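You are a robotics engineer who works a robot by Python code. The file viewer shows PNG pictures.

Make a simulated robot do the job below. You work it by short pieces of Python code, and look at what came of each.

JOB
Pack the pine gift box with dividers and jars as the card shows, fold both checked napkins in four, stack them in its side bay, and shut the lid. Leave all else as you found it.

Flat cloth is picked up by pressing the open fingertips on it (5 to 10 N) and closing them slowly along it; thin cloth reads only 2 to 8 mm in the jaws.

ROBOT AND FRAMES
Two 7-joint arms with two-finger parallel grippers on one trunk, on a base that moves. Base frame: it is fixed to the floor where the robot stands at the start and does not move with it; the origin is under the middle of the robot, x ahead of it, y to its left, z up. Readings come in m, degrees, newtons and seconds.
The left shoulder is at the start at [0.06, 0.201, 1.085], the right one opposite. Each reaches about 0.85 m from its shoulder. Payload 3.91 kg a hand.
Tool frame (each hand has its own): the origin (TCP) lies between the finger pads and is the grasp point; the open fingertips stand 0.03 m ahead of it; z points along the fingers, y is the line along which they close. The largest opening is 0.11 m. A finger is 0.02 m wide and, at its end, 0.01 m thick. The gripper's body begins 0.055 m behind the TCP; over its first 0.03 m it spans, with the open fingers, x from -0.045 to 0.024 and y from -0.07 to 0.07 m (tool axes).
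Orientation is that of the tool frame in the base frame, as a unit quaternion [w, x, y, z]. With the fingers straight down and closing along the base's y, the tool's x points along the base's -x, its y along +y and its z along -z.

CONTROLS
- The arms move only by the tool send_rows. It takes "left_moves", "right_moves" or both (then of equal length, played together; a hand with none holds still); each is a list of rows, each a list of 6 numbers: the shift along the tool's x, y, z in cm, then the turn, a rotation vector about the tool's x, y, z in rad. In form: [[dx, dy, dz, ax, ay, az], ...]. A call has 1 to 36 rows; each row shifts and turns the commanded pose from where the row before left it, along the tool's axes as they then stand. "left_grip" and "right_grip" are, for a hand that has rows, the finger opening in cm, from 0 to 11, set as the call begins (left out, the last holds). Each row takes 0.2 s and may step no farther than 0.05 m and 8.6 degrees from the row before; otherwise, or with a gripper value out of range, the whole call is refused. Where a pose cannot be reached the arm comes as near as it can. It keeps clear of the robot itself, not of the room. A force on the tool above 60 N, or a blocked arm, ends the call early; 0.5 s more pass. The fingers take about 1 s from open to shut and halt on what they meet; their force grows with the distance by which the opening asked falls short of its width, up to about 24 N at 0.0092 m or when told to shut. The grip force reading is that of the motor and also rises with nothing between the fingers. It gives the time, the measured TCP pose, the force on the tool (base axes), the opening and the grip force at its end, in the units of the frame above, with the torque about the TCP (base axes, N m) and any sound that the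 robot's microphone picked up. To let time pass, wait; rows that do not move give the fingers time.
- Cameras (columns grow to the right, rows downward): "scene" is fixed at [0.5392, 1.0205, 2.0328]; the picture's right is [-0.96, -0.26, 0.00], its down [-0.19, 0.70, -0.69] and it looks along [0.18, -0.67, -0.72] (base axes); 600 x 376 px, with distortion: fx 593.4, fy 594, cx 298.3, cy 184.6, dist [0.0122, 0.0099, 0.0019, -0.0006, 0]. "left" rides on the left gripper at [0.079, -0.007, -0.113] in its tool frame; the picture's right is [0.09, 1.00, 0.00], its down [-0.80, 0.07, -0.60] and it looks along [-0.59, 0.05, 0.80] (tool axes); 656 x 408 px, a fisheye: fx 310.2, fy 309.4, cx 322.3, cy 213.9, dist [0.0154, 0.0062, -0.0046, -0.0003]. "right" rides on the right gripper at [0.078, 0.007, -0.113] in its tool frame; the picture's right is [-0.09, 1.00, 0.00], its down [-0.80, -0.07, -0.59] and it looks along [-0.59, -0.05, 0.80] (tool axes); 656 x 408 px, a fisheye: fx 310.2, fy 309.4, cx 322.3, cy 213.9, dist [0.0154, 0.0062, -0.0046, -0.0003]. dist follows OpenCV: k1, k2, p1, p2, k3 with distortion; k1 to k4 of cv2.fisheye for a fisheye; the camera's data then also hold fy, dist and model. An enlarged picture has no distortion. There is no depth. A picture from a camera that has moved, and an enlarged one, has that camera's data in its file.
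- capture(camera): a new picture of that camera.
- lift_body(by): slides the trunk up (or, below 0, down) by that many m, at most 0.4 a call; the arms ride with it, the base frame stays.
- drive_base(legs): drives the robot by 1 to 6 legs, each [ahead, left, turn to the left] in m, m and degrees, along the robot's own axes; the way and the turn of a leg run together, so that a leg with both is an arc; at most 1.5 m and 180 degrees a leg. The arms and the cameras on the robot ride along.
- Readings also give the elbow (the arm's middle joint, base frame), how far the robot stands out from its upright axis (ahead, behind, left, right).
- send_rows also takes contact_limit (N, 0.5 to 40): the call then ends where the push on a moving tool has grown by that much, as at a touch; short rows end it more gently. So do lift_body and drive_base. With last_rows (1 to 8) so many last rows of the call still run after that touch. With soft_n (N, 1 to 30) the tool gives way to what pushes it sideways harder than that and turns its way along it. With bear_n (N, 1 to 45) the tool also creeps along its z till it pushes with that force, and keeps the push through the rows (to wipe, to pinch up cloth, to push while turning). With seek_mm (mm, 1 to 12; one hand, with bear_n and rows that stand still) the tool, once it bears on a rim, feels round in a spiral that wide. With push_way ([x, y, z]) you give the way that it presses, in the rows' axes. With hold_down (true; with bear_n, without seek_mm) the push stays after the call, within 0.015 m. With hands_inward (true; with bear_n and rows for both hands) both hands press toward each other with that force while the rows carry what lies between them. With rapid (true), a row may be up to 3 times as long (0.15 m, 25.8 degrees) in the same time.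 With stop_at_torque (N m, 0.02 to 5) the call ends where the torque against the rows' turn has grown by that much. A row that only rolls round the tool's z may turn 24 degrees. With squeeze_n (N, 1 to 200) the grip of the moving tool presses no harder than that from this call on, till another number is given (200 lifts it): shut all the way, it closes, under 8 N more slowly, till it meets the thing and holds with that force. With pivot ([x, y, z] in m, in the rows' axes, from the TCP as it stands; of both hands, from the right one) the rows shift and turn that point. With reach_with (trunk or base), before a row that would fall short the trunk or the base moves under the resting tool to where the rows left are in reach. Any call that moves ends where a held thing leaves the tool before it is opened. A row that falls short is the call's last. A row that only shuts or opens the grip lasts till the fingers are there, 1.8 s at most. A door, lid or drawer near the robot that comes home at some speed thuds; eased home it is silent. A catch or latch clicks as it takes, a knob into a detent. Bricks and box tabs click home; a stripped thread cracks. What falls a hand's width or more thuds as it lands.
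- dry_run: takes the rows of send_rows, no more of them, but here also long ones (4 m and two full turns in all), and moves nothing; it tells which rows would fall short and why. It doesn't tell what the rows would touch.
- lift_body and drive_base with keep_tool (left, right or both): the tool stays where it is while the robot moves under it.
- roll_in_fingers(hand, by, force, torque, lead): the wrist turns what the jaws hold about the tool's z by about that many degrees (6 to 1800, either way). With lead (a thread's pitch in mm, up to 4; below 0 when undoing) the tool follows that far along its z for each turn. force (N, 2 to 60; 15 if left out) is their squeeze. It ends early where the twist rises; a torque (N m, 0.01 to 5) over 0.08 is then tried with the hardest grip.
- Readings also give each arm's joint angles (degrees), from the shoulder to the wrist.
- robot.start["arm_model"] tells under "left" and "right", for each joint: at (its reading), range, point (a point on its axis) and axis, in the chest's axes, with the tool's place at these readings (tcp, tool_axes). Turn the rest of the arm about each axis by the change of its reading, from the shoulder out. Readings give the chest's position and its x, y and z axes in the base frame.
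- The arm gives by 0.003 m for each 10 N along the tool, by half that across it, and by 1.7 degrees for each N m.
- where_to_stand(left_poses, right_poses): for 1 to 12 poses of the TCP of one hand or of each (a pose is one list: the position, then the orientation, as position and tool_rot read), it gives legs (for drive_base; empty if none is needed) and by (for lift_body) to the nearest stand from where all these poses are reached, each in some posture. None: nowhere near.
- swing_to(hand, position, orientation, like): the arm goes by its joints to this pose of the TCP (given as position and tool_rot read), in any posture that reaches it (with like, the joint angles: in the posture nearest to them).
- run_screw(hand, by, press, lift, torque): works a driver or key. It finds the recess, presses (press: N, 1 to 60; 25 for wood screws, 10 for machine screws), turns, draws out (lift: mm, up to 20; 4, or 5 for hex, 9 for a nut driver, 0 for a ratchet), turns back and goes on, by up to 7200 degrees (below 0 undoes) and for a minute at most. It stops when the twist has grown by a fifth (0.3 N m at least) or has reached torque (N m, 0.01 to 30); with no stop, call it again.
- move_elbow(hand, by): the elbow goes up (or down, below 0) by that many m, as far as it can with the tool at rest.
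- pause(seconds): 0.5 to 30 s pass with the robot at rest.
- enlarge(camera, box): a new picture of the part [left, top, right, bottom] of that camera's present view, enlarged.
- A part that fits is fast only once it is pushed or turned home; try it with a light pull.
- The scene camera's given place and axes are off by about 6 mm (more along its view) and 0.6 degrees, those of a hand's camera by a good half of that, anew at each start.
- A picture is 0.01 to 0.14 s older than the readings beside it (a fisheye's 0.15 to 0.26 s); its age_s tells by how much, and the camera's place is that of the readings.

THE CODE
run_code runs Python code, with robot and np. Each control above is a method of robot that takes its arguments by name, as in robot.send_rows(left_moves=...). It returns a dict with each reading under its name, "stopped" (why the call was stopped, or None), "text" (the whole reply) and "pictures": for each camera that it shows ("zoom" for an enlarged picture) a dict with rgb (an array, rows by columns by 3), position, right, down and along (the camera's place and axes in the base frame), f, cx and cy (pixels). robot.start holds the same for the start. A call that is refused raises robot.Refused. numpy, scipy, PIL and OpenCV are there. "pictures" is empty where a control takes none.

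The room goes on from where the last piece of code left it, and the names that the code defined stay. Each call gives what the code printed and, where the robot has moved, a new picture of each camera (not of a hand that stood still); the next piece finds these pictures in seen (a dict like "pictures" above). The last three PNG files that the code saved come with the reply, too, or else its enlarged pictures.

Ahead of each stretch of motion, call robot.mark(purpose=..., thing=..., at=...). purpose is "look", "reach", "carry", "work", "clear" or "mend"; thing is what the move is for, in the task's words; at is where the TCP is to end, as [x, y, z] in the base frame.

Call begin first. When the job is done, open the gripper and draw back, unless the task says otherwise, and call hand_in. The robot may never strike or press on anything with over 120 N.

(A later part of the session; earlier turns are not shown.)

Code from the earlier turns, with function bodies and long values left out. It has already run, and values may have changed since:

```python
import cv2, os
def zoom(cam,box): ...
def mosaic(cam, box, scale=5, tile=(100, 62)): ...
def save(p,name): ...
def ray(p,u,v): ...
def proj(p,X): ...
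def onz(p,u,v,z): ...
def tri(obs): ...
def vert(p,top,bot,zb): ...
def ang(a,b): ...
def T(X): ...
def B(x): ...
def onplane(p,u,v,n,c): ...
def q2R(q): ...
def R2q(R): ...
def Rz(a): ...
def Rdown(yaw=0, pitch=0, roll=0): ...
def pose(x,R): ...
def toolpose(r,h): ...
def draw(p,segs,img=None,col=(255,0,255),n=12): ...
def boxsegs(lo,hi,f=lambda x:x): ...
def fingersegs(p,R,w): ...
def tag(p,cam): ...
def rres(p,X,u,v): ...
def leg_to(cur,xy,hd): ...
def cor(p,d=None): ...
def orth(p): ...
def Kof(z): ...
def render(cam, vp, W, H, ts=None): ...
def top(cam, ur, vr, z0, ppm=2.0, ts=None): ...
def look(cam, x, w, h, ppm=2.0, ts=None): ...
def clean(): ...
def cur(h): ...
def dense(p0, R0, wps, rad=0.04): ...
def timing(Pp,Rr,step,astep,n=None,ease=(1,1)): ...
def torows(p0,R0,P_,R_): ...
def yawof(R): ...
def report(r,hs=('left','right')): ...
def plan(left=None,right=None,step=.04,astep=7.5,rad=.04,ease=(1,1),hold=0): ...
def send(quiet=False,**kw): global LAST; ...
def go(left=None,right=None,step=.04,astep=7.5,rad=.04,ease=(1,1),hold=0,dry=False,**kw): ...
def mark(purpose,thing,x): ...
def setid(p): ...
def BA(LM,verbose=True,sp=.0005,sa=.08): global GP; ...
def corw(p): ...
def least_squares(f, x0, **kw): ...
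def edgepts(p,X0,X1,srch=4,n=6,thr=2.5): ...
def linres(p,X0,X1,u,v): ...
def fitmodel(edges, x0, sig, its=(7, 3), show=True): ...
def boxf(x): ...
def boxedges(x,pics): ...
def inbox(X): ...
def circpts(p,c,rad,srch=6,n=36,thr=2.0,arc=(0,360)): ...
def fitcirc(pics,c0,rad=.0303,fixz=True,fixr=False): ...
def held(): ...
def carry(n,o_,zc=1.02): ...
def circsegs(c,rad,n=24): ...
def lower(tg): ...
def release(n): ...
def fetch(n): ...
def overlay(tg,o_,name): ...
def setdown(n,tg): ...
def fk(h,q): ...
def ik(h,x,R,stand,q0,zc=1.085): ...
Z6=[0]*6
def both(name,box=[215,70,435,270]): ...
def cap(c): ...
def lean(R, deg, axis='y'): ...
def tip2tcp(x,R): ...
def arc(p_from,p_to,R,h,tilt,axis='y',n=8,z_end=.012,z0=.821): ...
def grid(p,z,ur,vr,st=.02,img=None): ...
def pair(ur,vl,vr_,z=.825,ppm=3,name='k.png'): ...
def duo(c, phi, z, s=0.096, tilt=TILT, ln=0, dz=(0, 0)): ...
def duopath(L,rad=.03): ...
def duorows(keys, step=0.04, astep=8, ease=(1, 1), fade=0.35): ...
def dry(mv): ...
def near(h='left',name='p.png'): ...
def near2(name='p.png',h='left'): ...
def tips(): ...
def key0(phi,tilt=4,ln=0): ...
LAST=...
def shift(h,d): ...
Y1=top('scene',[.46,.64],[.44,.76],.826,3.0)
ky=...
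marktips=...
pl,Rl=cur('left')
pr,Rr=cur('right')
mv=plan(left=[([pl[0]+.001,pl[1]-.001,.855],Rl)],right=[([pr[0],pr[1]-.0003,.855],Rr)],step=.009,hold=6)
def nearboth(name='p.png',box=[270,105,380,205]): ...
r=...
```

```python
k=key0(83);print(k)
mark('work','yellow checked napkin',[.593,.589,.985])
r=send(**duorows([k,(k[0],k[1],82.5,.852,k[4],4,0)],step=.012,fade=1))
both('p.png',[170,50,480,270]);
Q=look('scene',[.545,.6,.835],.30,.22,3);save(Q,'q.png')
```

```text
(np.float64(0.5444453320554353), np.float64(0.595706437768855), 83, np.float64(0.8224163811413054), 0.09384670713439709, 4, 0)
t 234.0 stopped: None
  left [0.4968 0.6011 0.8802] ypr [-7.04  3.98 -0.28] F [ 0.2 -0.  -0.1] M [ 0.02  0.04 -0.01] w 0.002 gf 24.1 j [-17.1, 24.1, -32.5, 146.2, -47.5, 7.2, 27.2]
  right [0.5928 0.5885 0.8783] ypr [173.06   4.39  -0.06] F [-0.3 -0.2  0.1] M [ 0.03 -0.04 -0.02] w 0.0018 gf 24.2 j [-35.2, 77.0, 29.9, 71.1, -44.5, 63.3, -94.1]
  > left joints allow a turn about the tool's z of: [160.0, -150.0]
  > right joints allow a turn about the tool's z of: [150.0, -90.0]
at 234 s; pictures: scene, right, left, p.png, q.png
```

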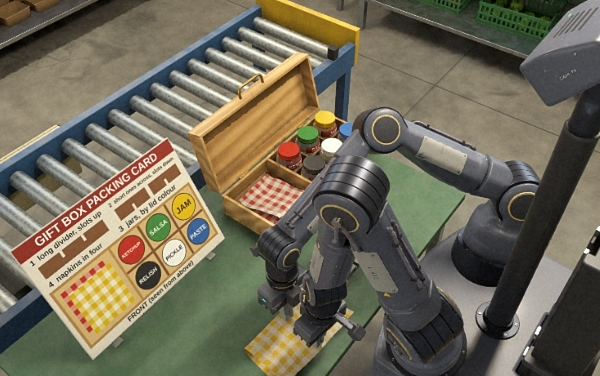

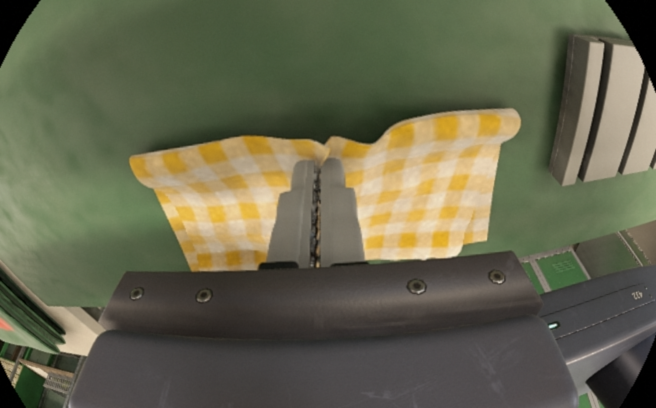

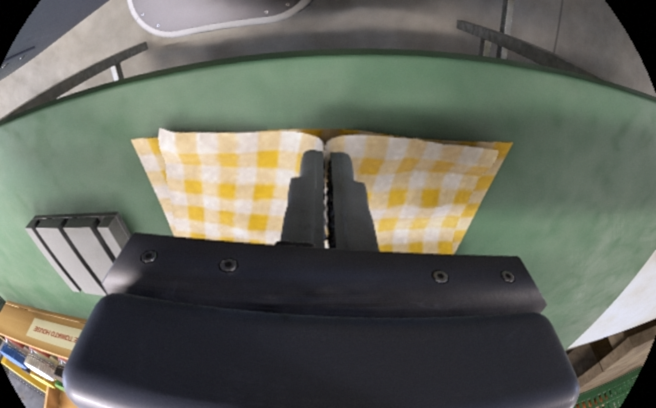

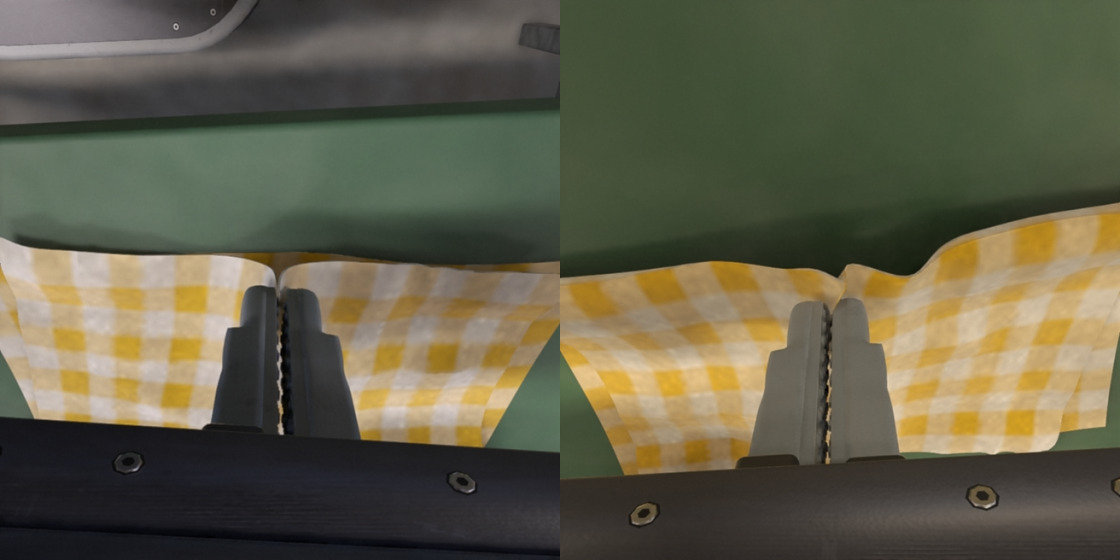

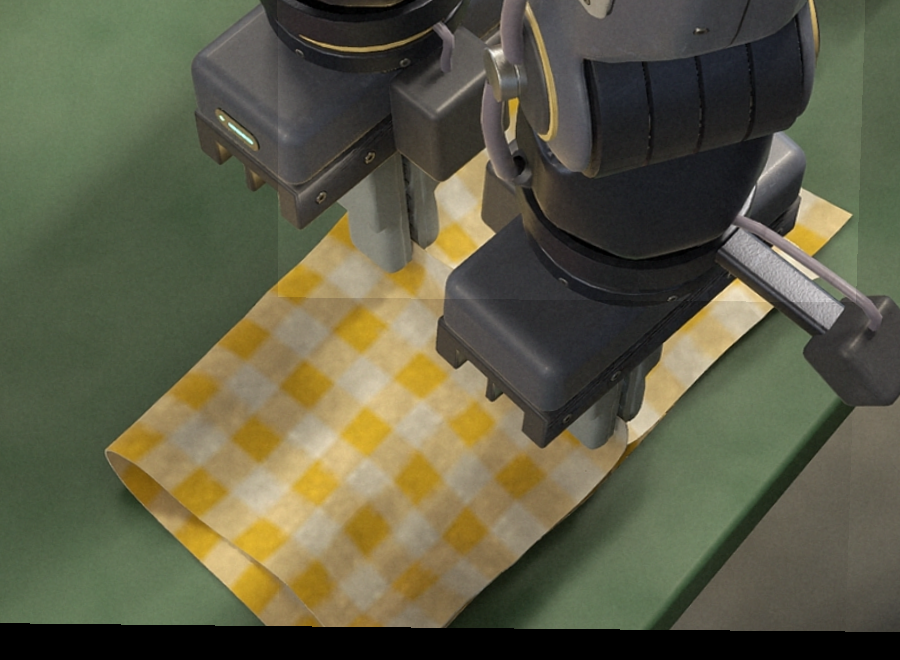

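```python
Q=look('scene',[.49,.58,.835],.16,.14,6);save(Q,'q.png')
a=top('left',[.455,.525],[.46,.74],.825,4);im=grid(a,.825,[.455,.525],[.46,.74]);save(np.clip((im/255.)**.7*255,0,255).astype(np.uint8),'k.png')
```

```text
at 234 s; pictures: q.png, k.png
```

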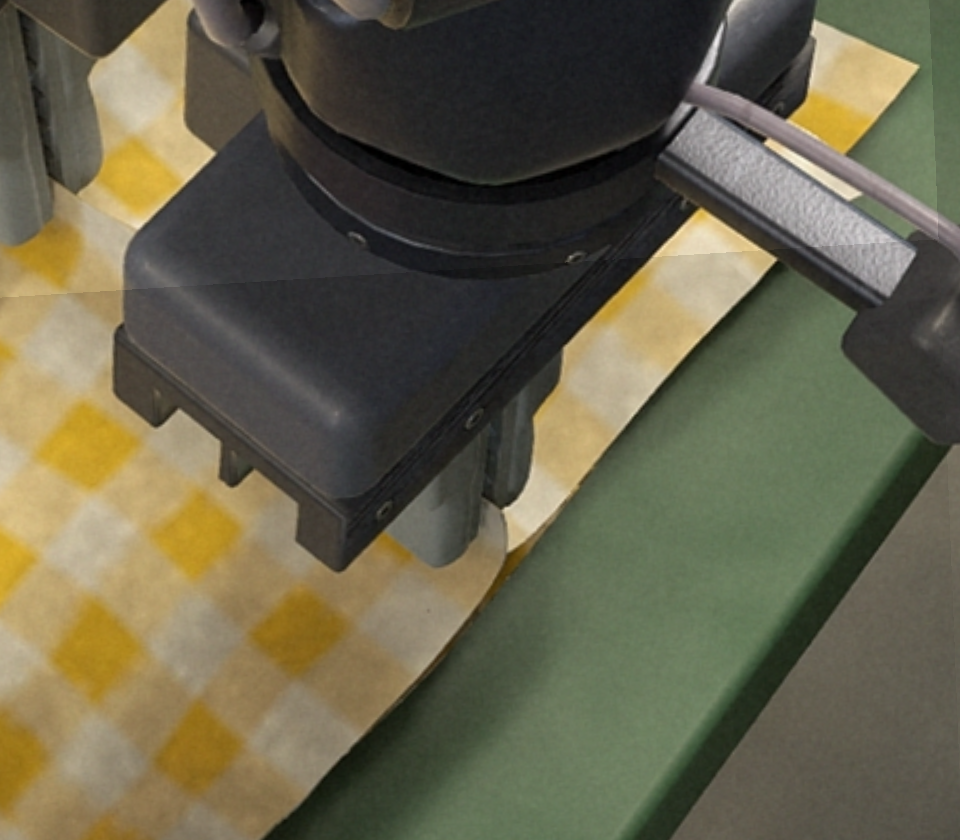

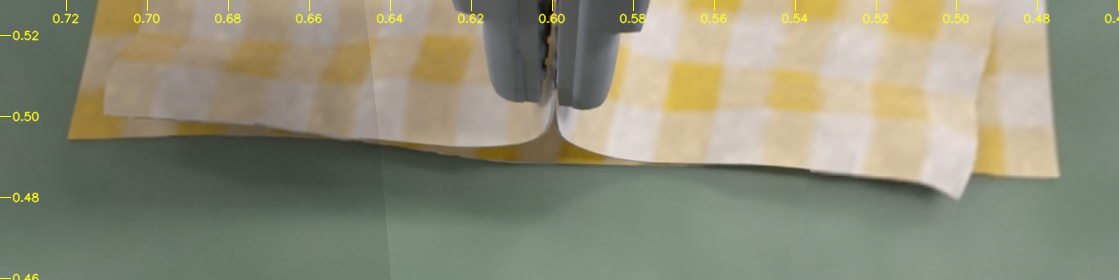

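```python
q=cor(Q);ca=cor(a)
for uv in [(510,577),(545,530),(470,620)]:
    best=min(((tri([(q,*uv),(ca,x,y)])[1][0],x,y) for x,y in zip(np.arange(400,700,2),np.interp(np.arange(400,700,2),[400,470,520,600,700],[145,158,164,164,164]))))
    print(uv,best,T(tri([(q,*uv),(ca,best[1],best[2])])[0]))
print('corners',T(tri([(q,920,66),(ca,1059,178)])[0]),[T(onz(ca,*uv,.821)) for uv in [(67,139),(1059,178),(572,164),(530,164)]])
```

```text
(510, 577) (0.0, np.int64(564), np.float64(164.0)) [0.4868 0.5972 0.8274]
(545, 530) (0.0, np.int64(608), np.float64(164.0)) [0.487  0.5864 0.8268]
(470, 620) (0.0, np.int64(534), np.float64(164.0)) [0.4898 0.6046 0.8207]
corners [0.4843 0.4742 0.8246] [array([0.4962, 0.7228, 0.821 ]), array([0.4858, 0.4713, 0.821 ]), array([0.4896, 0.5949, 0.821 ]), array([0.4897, 0.6056, 0.821 ])]
at 234 s; pictures: none, as the robot has not moved
```

```python
mark('mend','yellow checked napkin',[.595,.589,.852])
pl,Rl=cur('left');pr,Rr=cur('right')
base={h:(T(LAST[h+'_ft_force']),T(LAST[h+'_ft_torque'])) for h in ('left','right')}
def cop(r,hs=('left','right')):
    for h in hs:
        F=T(r.get(h+'_mean force',r[h+'_ft_force']))-base[h][0];M=T(r[h+'_ft_torque'])-base[h][1]
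        print(h,'Fz %.1f'%F[2],'push at v offset mm %.1f'%(1000*(M[0]-.03*F[1])/max(F[2],.5)))
mv=plan(left=[([pl[0]+.001,pl[1]-.005,.865],Rl,.004),([pl[0]+.001,pl[1]-.005,.856],Rl)],right=[([pr[0]+.001,pr[1],.865],Rr,.004),([pr[0]+.001,pr[1],.856],Rr)],step=.008,hold=5)
r=send(**mv,bear_n=5)
r=send(left_moves=[Z6]*4,right_moves=[Z6]*4,bear_n=5,left_grip=2.9,right_grip=2.9)
cop(r)
def look2(name='k.png',vr=[.50,.70],ppm=4.2):
    a=top('left',[.46,.54],vr,.824,ppm);b=top('right',[.55,.63],vr,.824,ppm)
    ia,ib=marktips(a,'left',grid(a,.824,[.46,.54],vr)),marktips(b,'right',grid(b,.824,[.55,.63],vr));n_=min(ia.shape[1],ib.shape[1])
    save(np.clip((np.vstack([ib[:,:n_],ia[:,:n_]])/255.)**.85*255,0,255).astype(np.uint8),name)
look2(vr=[.45,.75],ppm=3.6)
```

```text
t 236.5 stopped: None
  left [0.4977 0.5958 0.8521] ypr [-7.04  3.98 -0.28] F [ 0.3 -0.3  3.8] M [ 0.02 -0.   -0.02] w 0.002 gf 24.4 j [-21.2, 36.1, -38.7, 145.7, -46.9, -4.6, 29.2]
  right [0.5937 0.5888 0.8525] ypr [172.96   4.31  -0.19] F [-0.7  0.2  3.3] M [ 0.05 -0.09  0.  ] w 0.0018 gf 24.1 j [-35.0, 79.7, 28.7, 70.7, -45.6, 60.6, -94.0]
  > left joints allow a turn about the tool's z of: [160.0, -150.0]
  > right joints allow a turn about the tool's z of: [150.0, -80.0]
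t 238.2 stopped: None
  left [0.4978 0.5957 0.8521] ypr [-7.51  3.98 -0.26] F [ 0.2 -0.9  3.6] M [ 0.05  0.04 -0.01] w 0.0288 gf 0.0 j [-21.1, 36.1, -38.6, 145.7, -47.1, -4.6, 28.9]
  right [0.5943 0.5884 0.8522] ypr [172.47   4.36   0.08] F [-0.1 -0.9  4.4] M [ 0.06 -0.09 -0.01] w 0.0286 gf 0.1 j [-35.1, 79.8, 28.6, 70.4, -45.4, 61.0, -93.7]
  > left joints allow a turn about the tool's z of: [150.0, -150.0]
  > right joints allow a turn about the tool's z of: [150.0, -80.0]
left Fz 4.4 push at v offset mm 11.9
right Fz 4.7 push at v offset mm 12.8
at 238 s; pictures: scene, right, left, k.png
```

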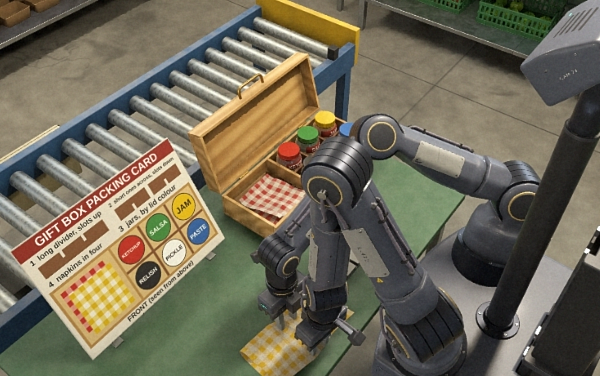

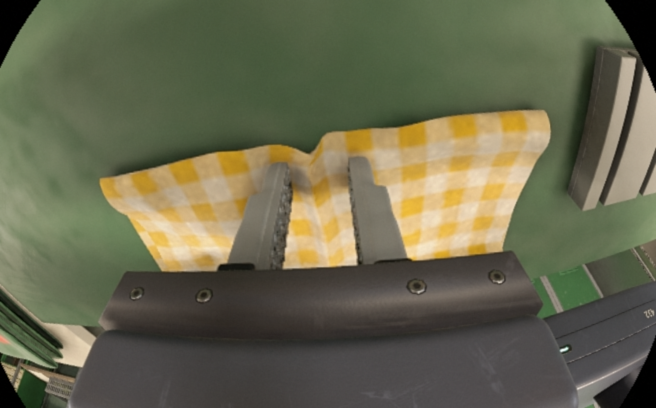

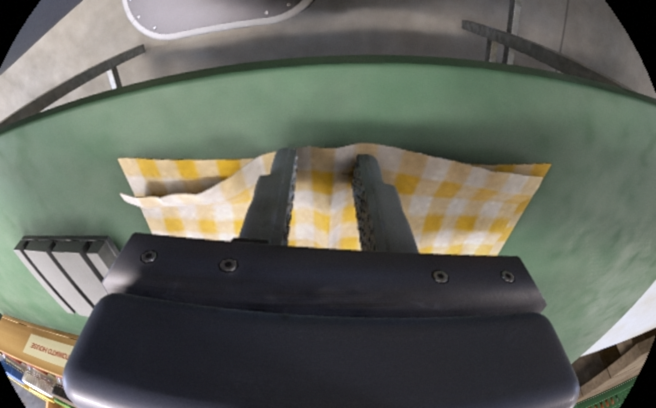

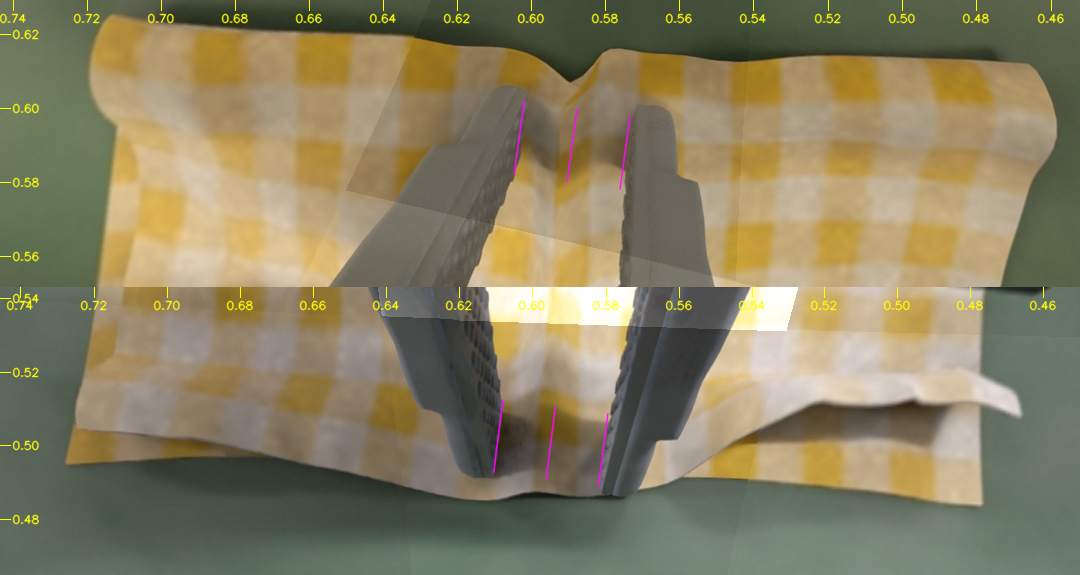

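```python
def rowT(h,d,rv=(0,0,0)):
    R=cur(h)[1];return [float(a) for a in R.T@B(d)*100]+[float(a) for a in R.T@B(np.radians(rv))]
def hop(h,d,rv,up=.007):
    return [rowT(h,[0,0,up*.6]),rowT(h,[d[0]*.4,d[1]*.4,up*.4],np.array(rv)*.5),rowT(h,[d[0]*.6,d[1]*.6,0],np.array(rv)*.5),rowT(h,[0,0,-up*.75])]
send(left_moves=hop('left',[.006,-.0008,0],[.7,0,0]),right_moves=hop('right',[.005,-.0002,0],[.7,0,0]),quiet=True)
r=send(left_moves=[Z6]*7,right_moves=[Z6]*7,bear_n=8)
r2=robot.pause(seconds=.5);LAST=r2
cop(r2)
look2(vr=[.52,.68],ppm=5)
```

```text
t 241.3 stopped: None
  left [0.5033 0.5948 0.8527] ypr [-7.54  4.05  0.35] F [0.6 0.2 0.4] M [-0.04  0.08 -0.02] w 0.0288 gf 0.1 j [-22.0, 36.3, -38.3, 144.9, -46.3, -3.6, 29.3]
  right [0.5985 0.5888 0.8521] ypr [172.6    4.37  -0.4 ] F [-0.2 -0.8 10.9] M [-0.1  -0.05 -0.01] w 0.0288 gf 0.1 j [-34.8, 79.9, 28.6, 69.9, -45.4, 60.8, -94.4]
  > left joints allow a turn about the tool's z of: [150.0, -150.0]
  > right joints allow a turn about the tool's z of: [140.0, -80.0]
left Fz 6.7 push at v offset mm -1.5
right Fz 8.9 push at v offset mm -17.3
at 242 s; pictures: scene, right, left, k.png
```

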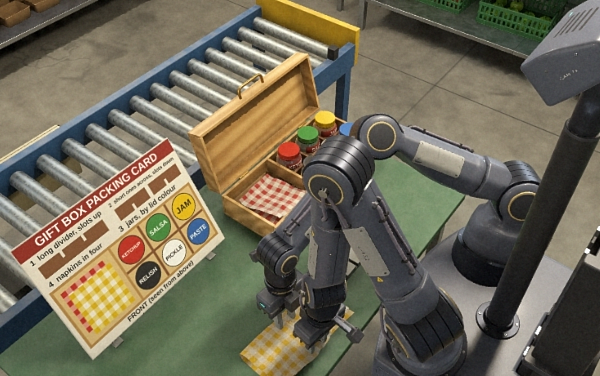

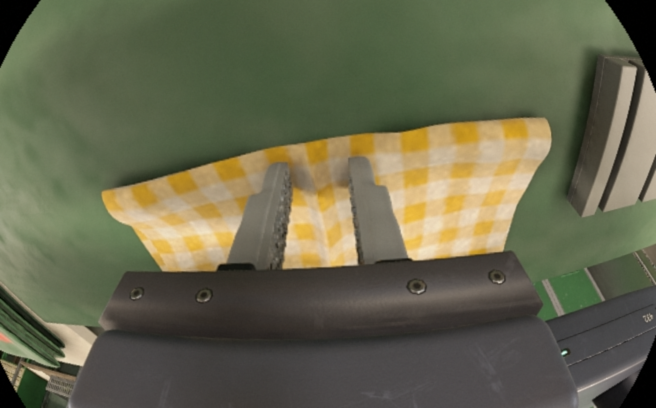

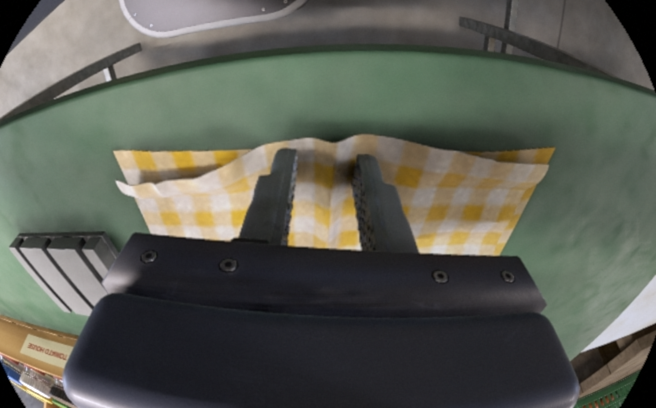

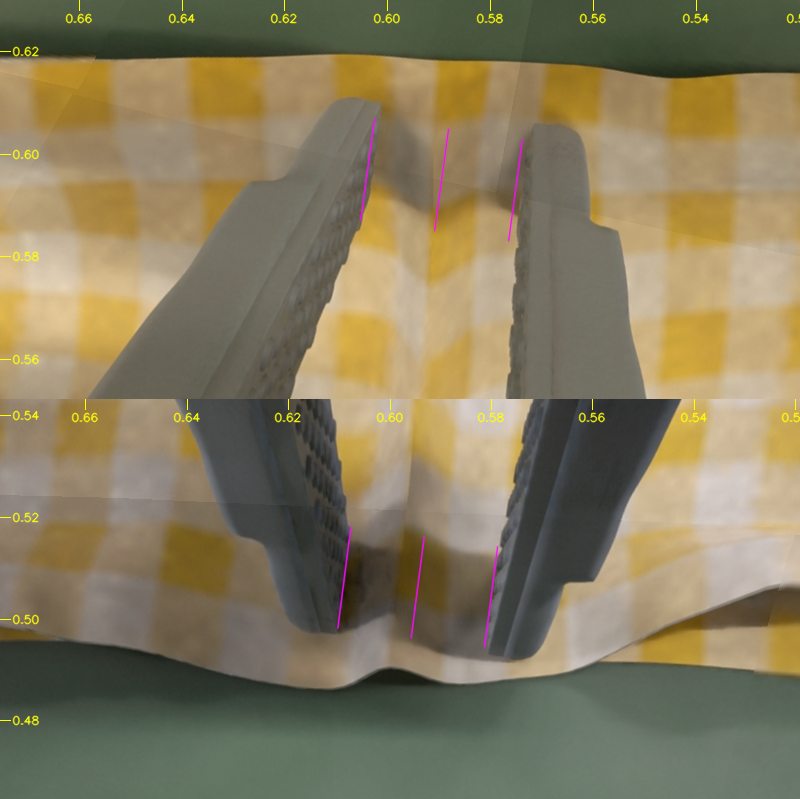

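```python
send(left_moves=hop('left',[.0005,.0043,0],[0,0,0]),right_moves=hop('right',[.001,.003,0],[-.33,0,0]),quiet=True)
r=send(left_moves=[Z6]*7,right_moves=[Z6]*7,bear_n=9)
r2=robot.pause(seconds=.5);LAST=r2
cop(r2)
look2(vr=[.53,.66],ppm=5)
```

```text
t 245.2 stopped: None
  left [0.5037 0.599  0.8526] ypr [-7.54  4.05  0.35] F [ 0.4 -0.3  0.7] M [ 0.04  0.06 -0.01] w 0.0288 gf 0.1 j [-20.9, 35.8, -38.3, 144.7, -46.8, -3.4, 28.5]
  right [0.5994 0.5919 0.8522] ypr [172.6    4.37  -0.4 ] F [-0.3 -1.   9.7] M [-0.14 -0.07 -0.01] w 0.0288 gf 0.0 j [-35.1, 80.3, 28.6, 68.9, -45.2, 61.2, -94.7]
  > left joints allow a turn about the tool's z of: [150.0, -150.0]
  > right joints allow a turn about the tool's z of: [150.0, -80.0]
left Fz 5.4 push at v offset mm 2.0
right Fz 8.4 push at v offset mm -16.1
at 246 s; pictures: scene, left, k.png
```

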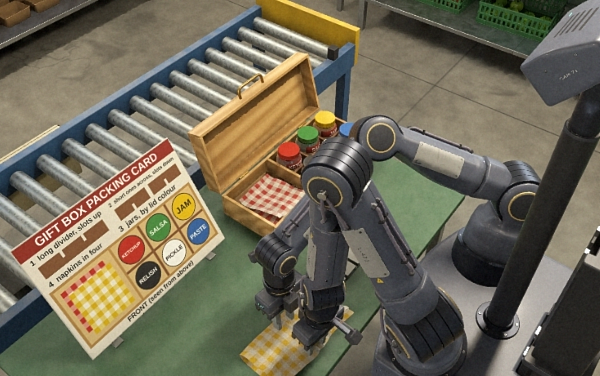

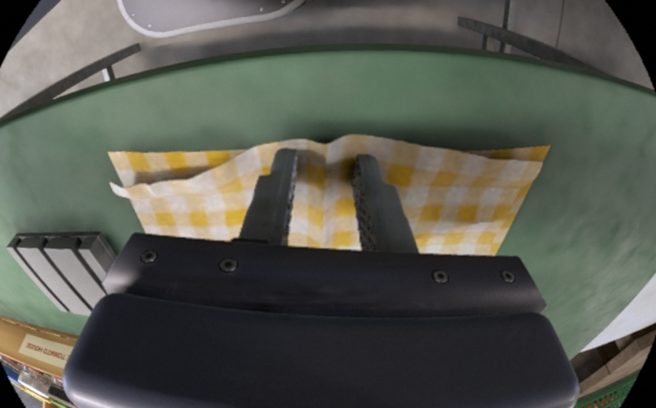

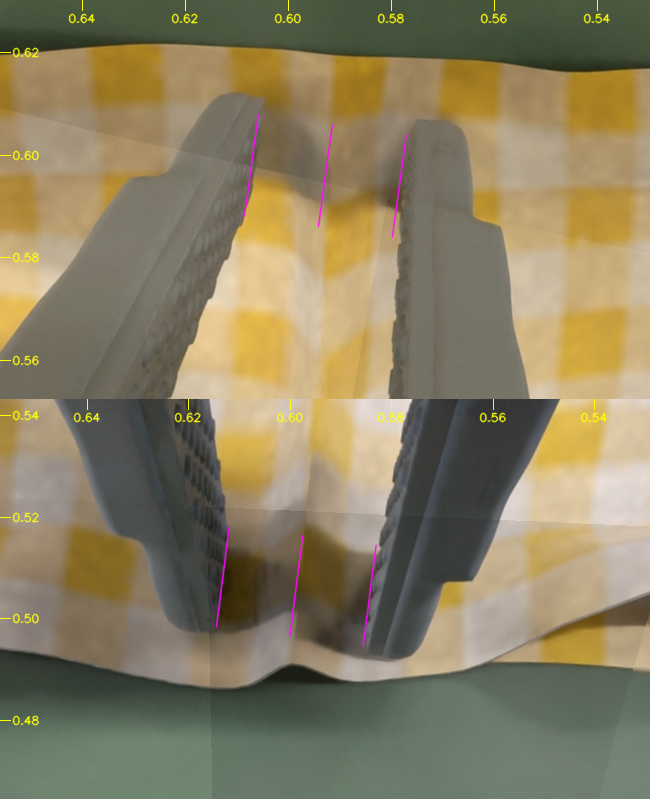

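```python
send(right_moves=[rowT('right',[0,0,0],[-.3,0,0]),Z6,Z6],quiet=True)
for i in range(2):
    r2=robot.pause(seconds=.5);LAST=r2;cop(r2);print(T(r2['left_ft_force']),T(r2['left_ft_torque']),T(r2['right_ft_force']),T(r2['right_ft_torque']),yawof(cur('right')[1]),cur('left')[0])
```

```text
left Fz 4.7 push at v offset mm -15.6
right Fz 8.1 push at v offset mm -7.3
[ 0.0557 -0.4085  6.7   ] [-0.0687  0.091  -0.01  ] [-0.7799  0.3343  7.5   ] [-0.013  -0.0483  0.    ] [172.48   4.06  -0.12] [0.5035 0.599  0.8523]
left Fz 4.5 push at v offset mm -10.8
right Fz 8.1 push at v offset mm -7.5
[ 0.2414 -0.3343  4.4   ] [-0.0446  0.1114 -0.01  ] [-0.8356  0.2043  8.3   ] [-0.013  -0.0483  0.    ] [172.48   4.06  -0.12] [0.5035 0.599  0.8523]
at 248 s; pictures: scene
```

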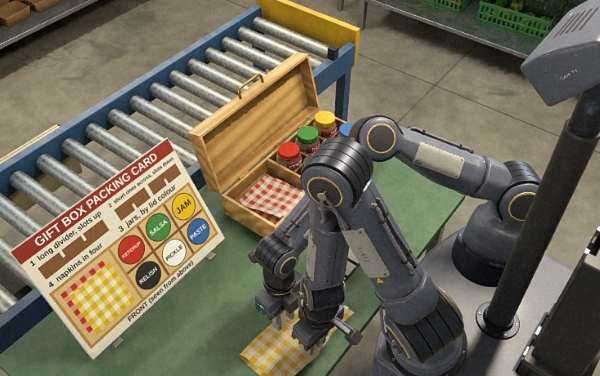

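```python
send(left_moves=[rowT('left',[0,0,-.001],[-.45,0,0]),Z6,Z6],quiet=True)
for i in range(2):
    r2=robot.pause(seconds=.5);LAST=r2;cop(r2);print(T(r2['left_ft_force']),T(r2['left_ft_torque']),yawof(cur('left')[1]),cur('left')[0])
```

```text
left Fz 7.2 push at v offset mm -4.4
right Fz 8.1 push at v offset mm -6.9
[-0.5014 -1.1699  7.1   ] [-0.0464  0.143  -0.01  ] [-7.64  3.97  0.21] [0.5037 0.5992 0.8522]
left Fz 7.1 push at v offset mm -6.7
right Fz 8.1 push at v offset mm -5.7
[-0.6685 -1.0213  7.1   ] [-0.0631  0.104  -0.01  ] [-7.64  3.97  0.21] [0.5038 0.5992 0.8522]
at 249 s; pictures: scene
```

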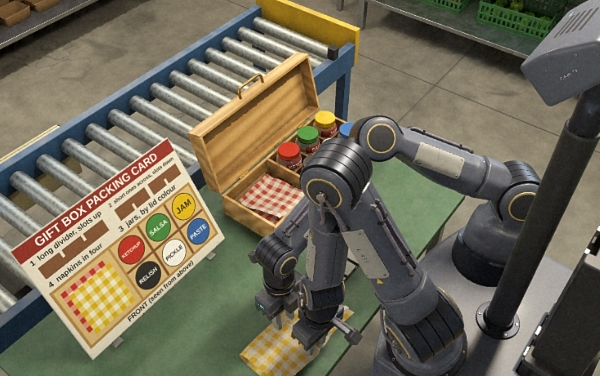

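```python
r=send(left_moves=[Z6]*6,right_moves=[Z6]*6,bear_n=8,left_grip=0,right_grip=0,squeeze_n=20)
nearboth()
look2(vr=[.44,.76],ppm=3)
```

```text
t 252.1 stopped: None
  left [0.5036 0.5994 0.8524] ypr [-7.53  4.11  0.13] F [ 1.  -0.1  2.2] M [ 0.01  0.   -0.01] w 0.002 gf 23.8 j [-19.9, 35.5, -37.6, 144.6, -47.0, -3.2, 28.3]
  right [0.5997 0.5919 0.8521] ypr [172.49   4.23  -0.32] F [-1.2  0.3  5.9] M [ 0.09 -0.06  0.01] w 0.0022 gf 23.5 j [-35.2, 80.3, 28.5, 68.9, -45.2, 61.2, -94.6]
  > left joints allow a turn about the tool's z of: [150.0, -150.0]
  > right joints allow a turn about the tool's z of: [150.0, -80.0]
at 255 s; pictures: scene, right, left, p.png, k.png
```

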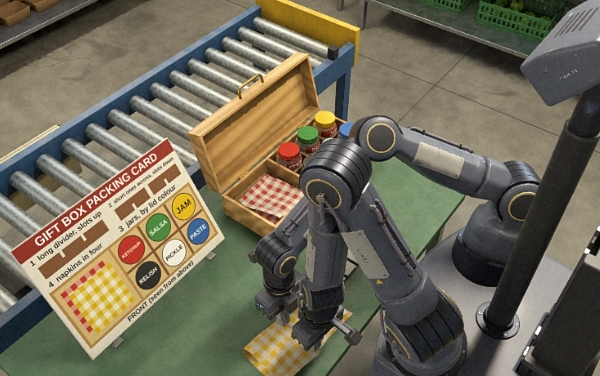

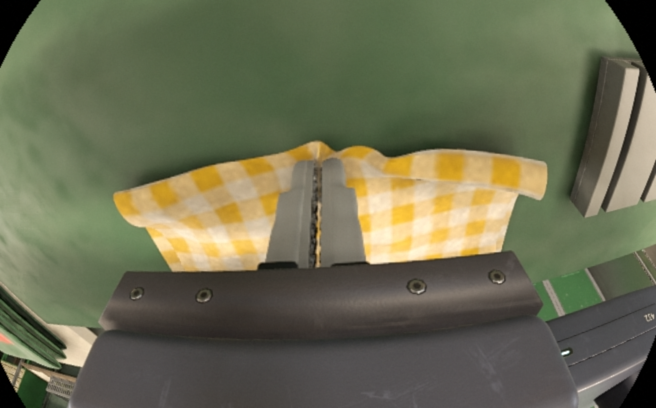

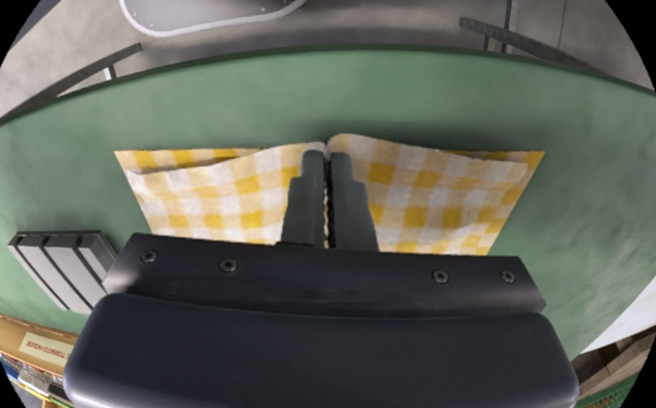

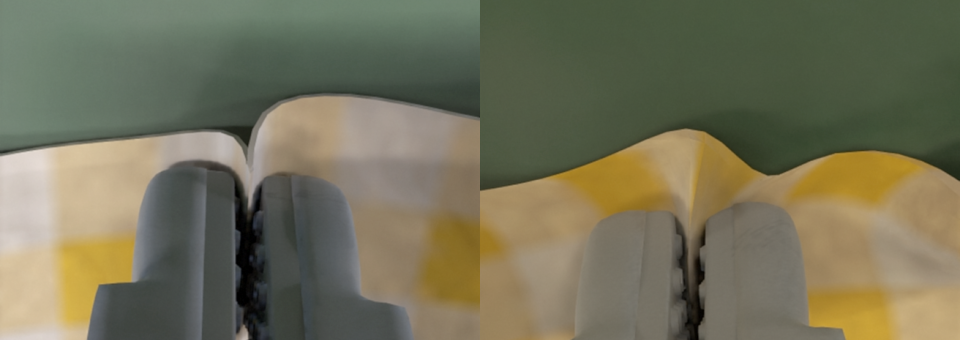

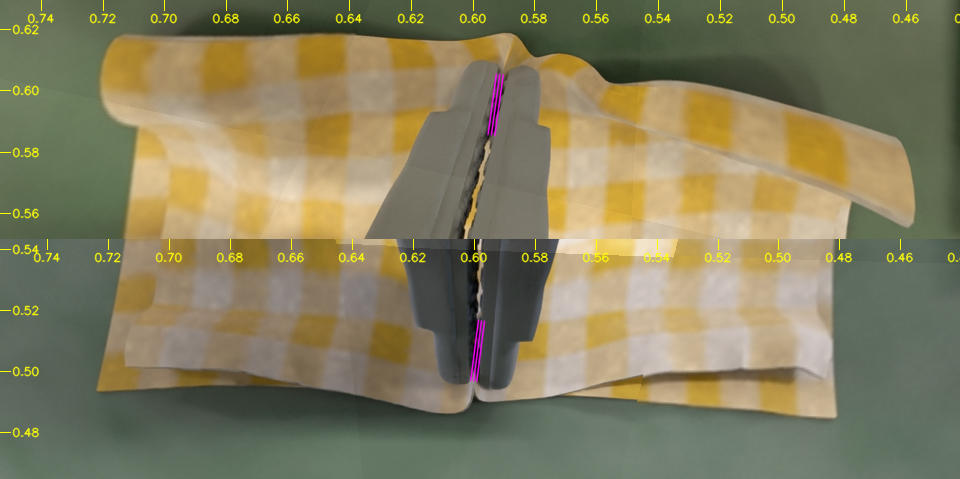

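```python
r=send(left_moves=[Z6]*3,right_moves=[Z6]*3,bear_n=6,left_grip=2.8,right_grip=2.8,quiet=True)
r=send(left_moves=[rowT('left',[0,0,.007]),rowT('left',[0,0,.006]),Z6],right_moves=[rowT('right',[0,0,.007]),rowT('right',[.003,0,.007]),rowT('right',[.005,0,0])])
r=send(right_moves=[Z6],right_grip=4.2,quiet=True)
look2(vr=[.44,.76],ppm=3.2)
```

```text
t 256.9 stopped: None
  left [0.5043 0.5996 0.8641] ypr [-7.52  4.14  0.02] F [ 0.4 -0.1 -0.4] M [ 0.    0.04 -0.01] w 0.028 gf 0.1 j [-18.8, 30.7, -35.1, 144.8, -47.4, 1.7, 28.1]
  right [0.6072 0.5918 0.8634] ypr [172.47   4.72   0.05] F [-0.2 -0.1  0.3] M [-0.01 -0.01 -0.01] w 0.0283 gf 0.0 j [-34.9, 79.7, 29.0, 67.2, -44.3, 63.6, -96.2]
  > left joints allow a turn about the tool's z of: [160.0, -150.0]
  > right joints allow a turn about the tool's z of: [150.0, -80.0]
at 258 s; pictures: scene, right, left, k.png
```

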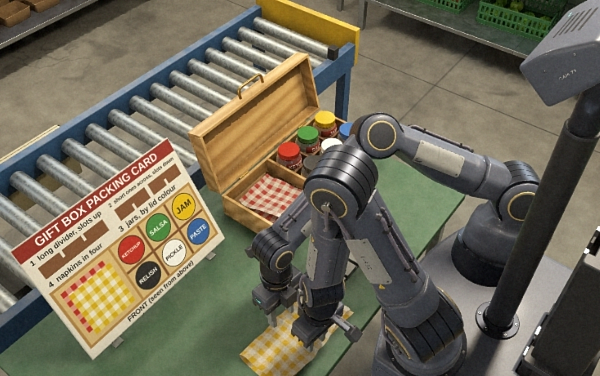

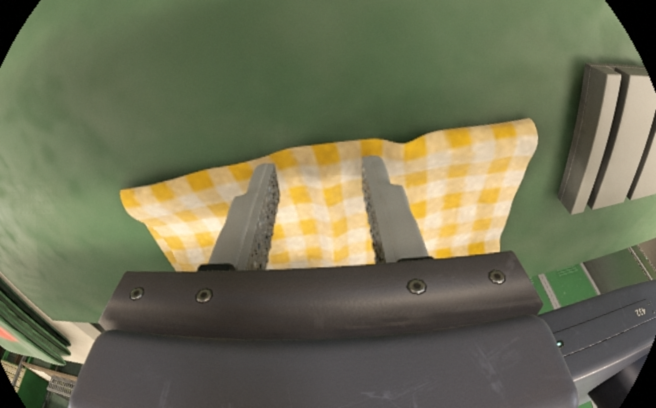

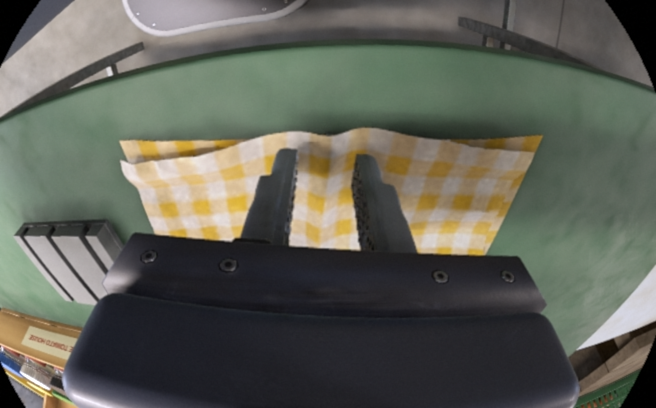

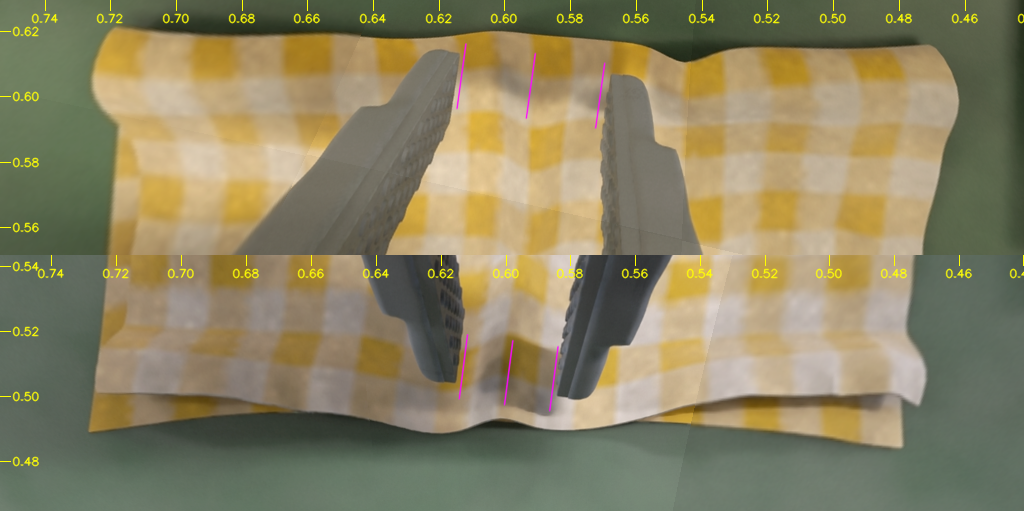

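```python
base['right']=(T(LAST['right_ft_force']),T(LAST['right_ft_torque']));base['left']=(T(LAST['left_ft_force']),T(LAST['left_ft_torque']))
pr,Rr=cur('right')
Rn=Rdown(178,4.0,-.05)
mv=plan(right=[(tip2tcp([.608,.591,.833],Rn),Rn,.002),(tip2tcp([.608,.591,.8255],Rn),Rn)],step=.006,astep=4,hold=7)
r=send(**mv,bear_n=9)
r2=robot.pause(seconds=.5);LAST=r2;cop(r2,['right'])
look2(vr=[.52,.67],ppm=4.5)
```

```text
t 259.9 stopped: None
  right [0.6091 0.5914 0.8517] ypr [178.26   3.78  -0.15] F [-1.2 -0.6  9.3] M [-0.   -0.02 -0.02] w 0.0421 gf 0.0 j [-34.7, 81.1, 28.9, 67.0, -46.1, 62.8, -101.2]
  > right joints allow a turn about the tool's z of: [320.0, -80.0]
right Fz 8.8 push at v offset mm 0.3
at 260 s; pictures: scene, right, k.png
```

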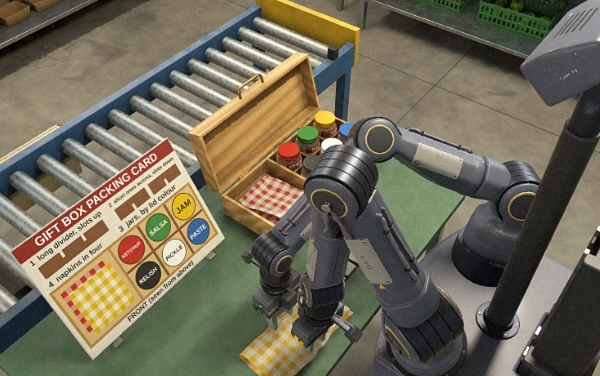

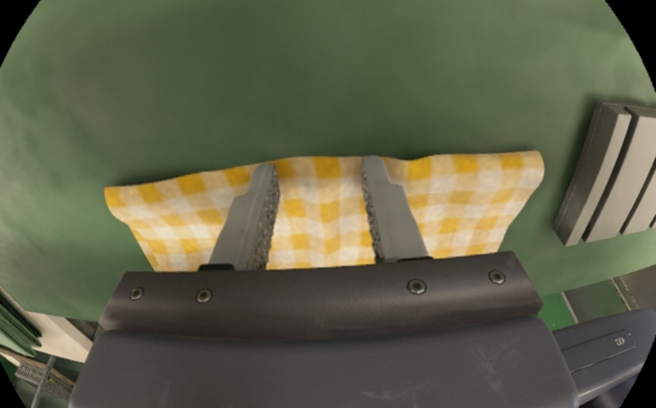

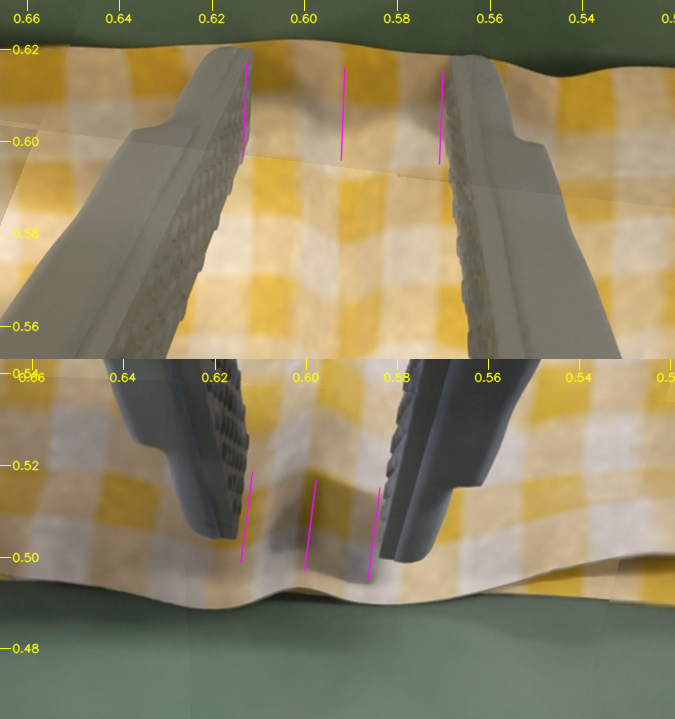

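```python
r=send(right_moves=[Z6]*6,bear_n=8,right_grip=0,squeeze_n=20)
nearboth()
look2(vr=[.44,.76],ppm=3)
```

```text
t 263.3 stopped: None
  right [0.6098 0.592  0.8517] ypr [178.02   3.67  -0.17] F [-0.8 -0.2  9.1] M [ 0.01 -0.03 -0.02] w 0.0018 gf 24.2 j [-34.8, 81.1, 28.8, 66.8, -46.1, 62.8, -101.0]
  > right joints allow a turn about the tool's z of: [320.0, -80.0]
at 263 s; pictures: scene, right, p.png, k.png
```

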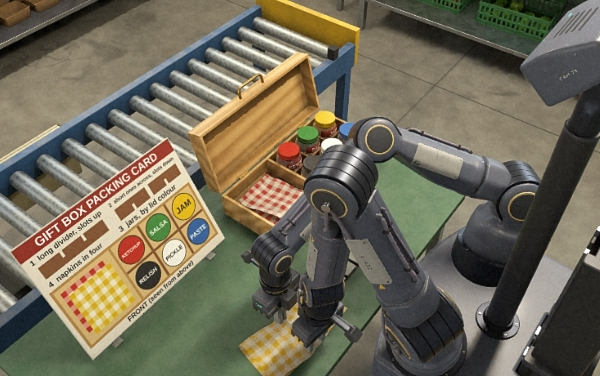

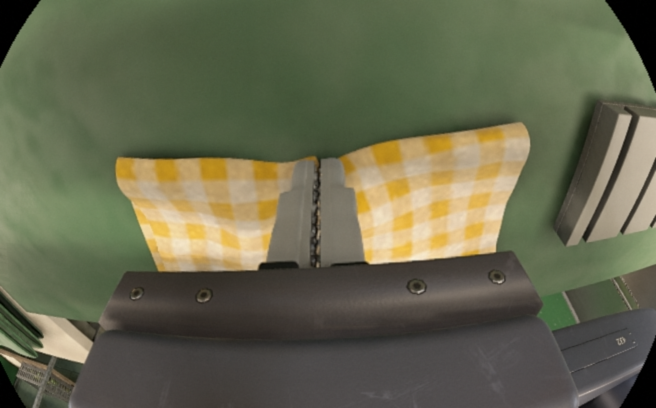

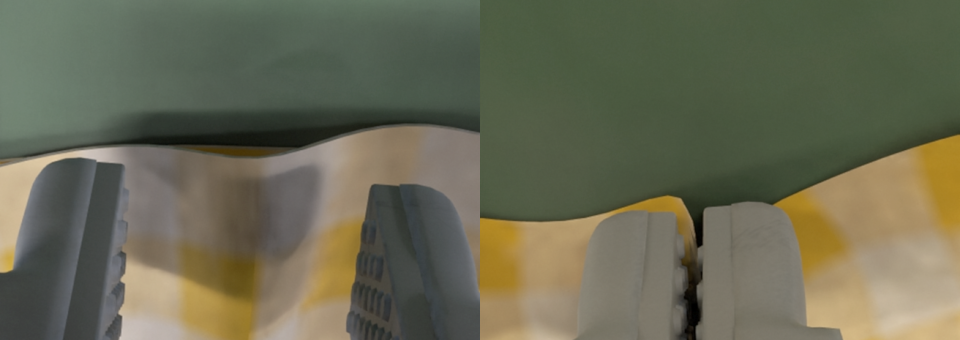

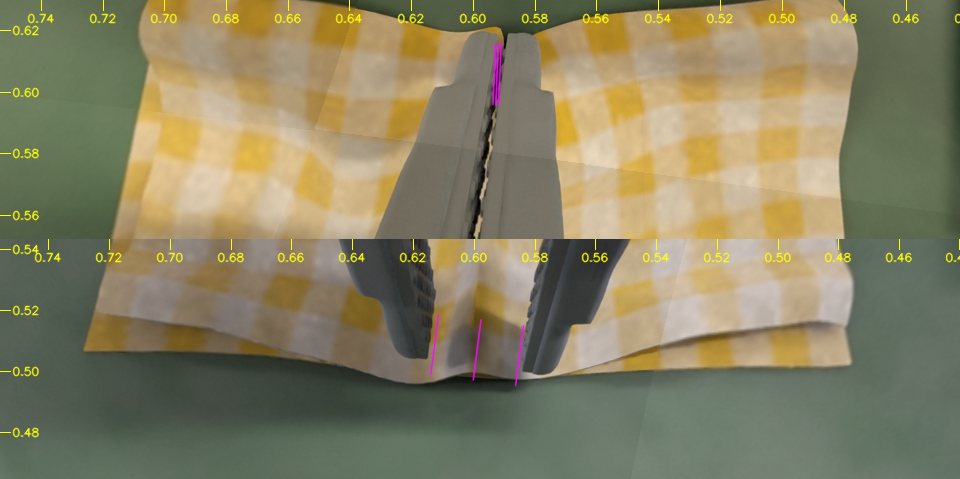

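```python
Rn=Rdown(-4,4.0,0.05)
mv=plan(left=[(tip2tcp([.5115,.602,.834],Rn),Rn,.002),(tip2tcp([.5115,.602,.8255],Rn),Rn)],step=.006,astep=4,hold=8)
r=send(**mv,bear_n=10,left_grip=3.2)
r2=robot.pause(seconds=.5);LAST=r2;cop(r2,['left'])
look2(vr=[.44,.76],ppm=3)
```

```text
t 264.8 stopped: stopped in row 6 (left hand): the force on the tool passed its limit at 107 N (the readings are from after the stop); the commanded pose is now the measured one
  left [0.5097 0.6013 0.853 ] ypr [-4.    3.62  0.12] F [-0.2 -0.2  1. ] M [ 0.05  0.01 -0.03] w 0.0319 gf 0.1 j [-17.9, 34.7, -35.2, 143.1, -45.2, -0.4, 29.9]
  > left joints allow a turn about the tool's z of: [160.0, -150.0]
  > stops so far: 1, the hardest at 107 N
  > stopped in row 6 (left hand): the force on the tool passed its limit at 107 N (the readings are from after the stop); the commanded pose is now the measured one
left Fz 6.5 push at v offset mm 6.5
at 266 s; hardest force stop 107 N; pictures: scene, left, k.png
```

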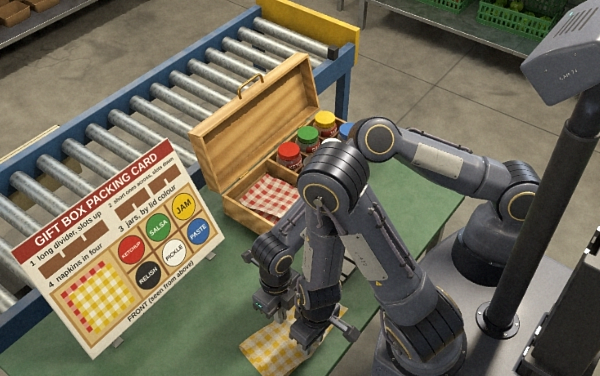

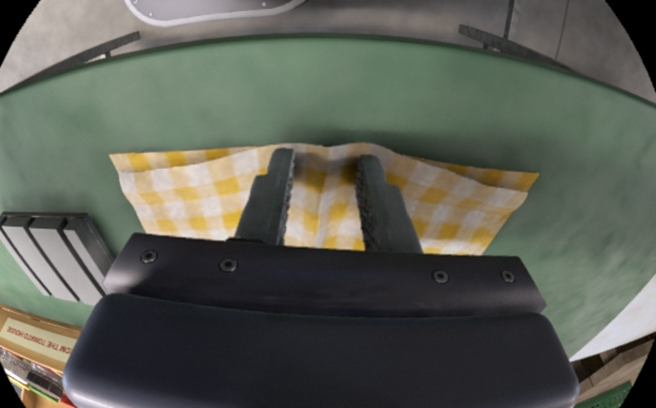

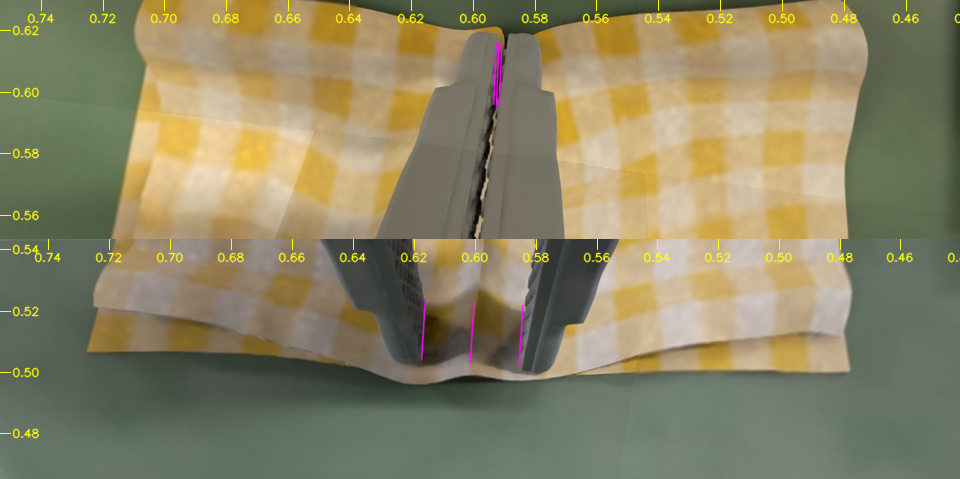

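```python
for i in range(2):
    r2=robot.pause(seconds=.5);LAST=r2;cop(r2,['left']);print(r2['left_mean force'],T(r2['left_ft_force']),T(r2['left_ft_torque']),yawof(cur('left')[1]),cur('left')[0])
print(r2['text'][-300:])
print(cur('right')[0],r2['right_gripper_width'],r2['right_mean force'])
```

```text
left Fz 5.7 push at v offset mm 3.8
[-0.44, -0.72, 5.37] [-0.2043 -0.8356  7.    ] [0.0371 0.0687 0.    ] [-3.87  3.92 -0.17] [0.51   0.6013 0.8522]
left Fz 5.5 push at v offset mm 3.6
[-0.34, -0.76, 5.15] [-0.1114 -0.7985  5.2   ] [0.0353 0.0464 0.01  ] [-3.88  3.89 -0.05] [0.51   0.6013 0.8522]
.203]
trunk travel left (down, up): [-0.532, 0.058]
robot x, y, heading: [0.3528, 0.2484, -21.9]
stands out: [0.49, 0.29, 0.3, 0.3]
chest position: [0.3533, 0.2473, 1.088]
chest axes: [[0.9276, -0.3735, -0.0016], [0.3735, 0.9276, -0.0009], [0.0018, 0.0002, 1.0]]
stops so far: 1, the hardest at 107 N
[0.6097 0.5916 0.8518] 0.0018 [-0.29, -0.41, 2.19]
at 267 s; pictures: scene
```

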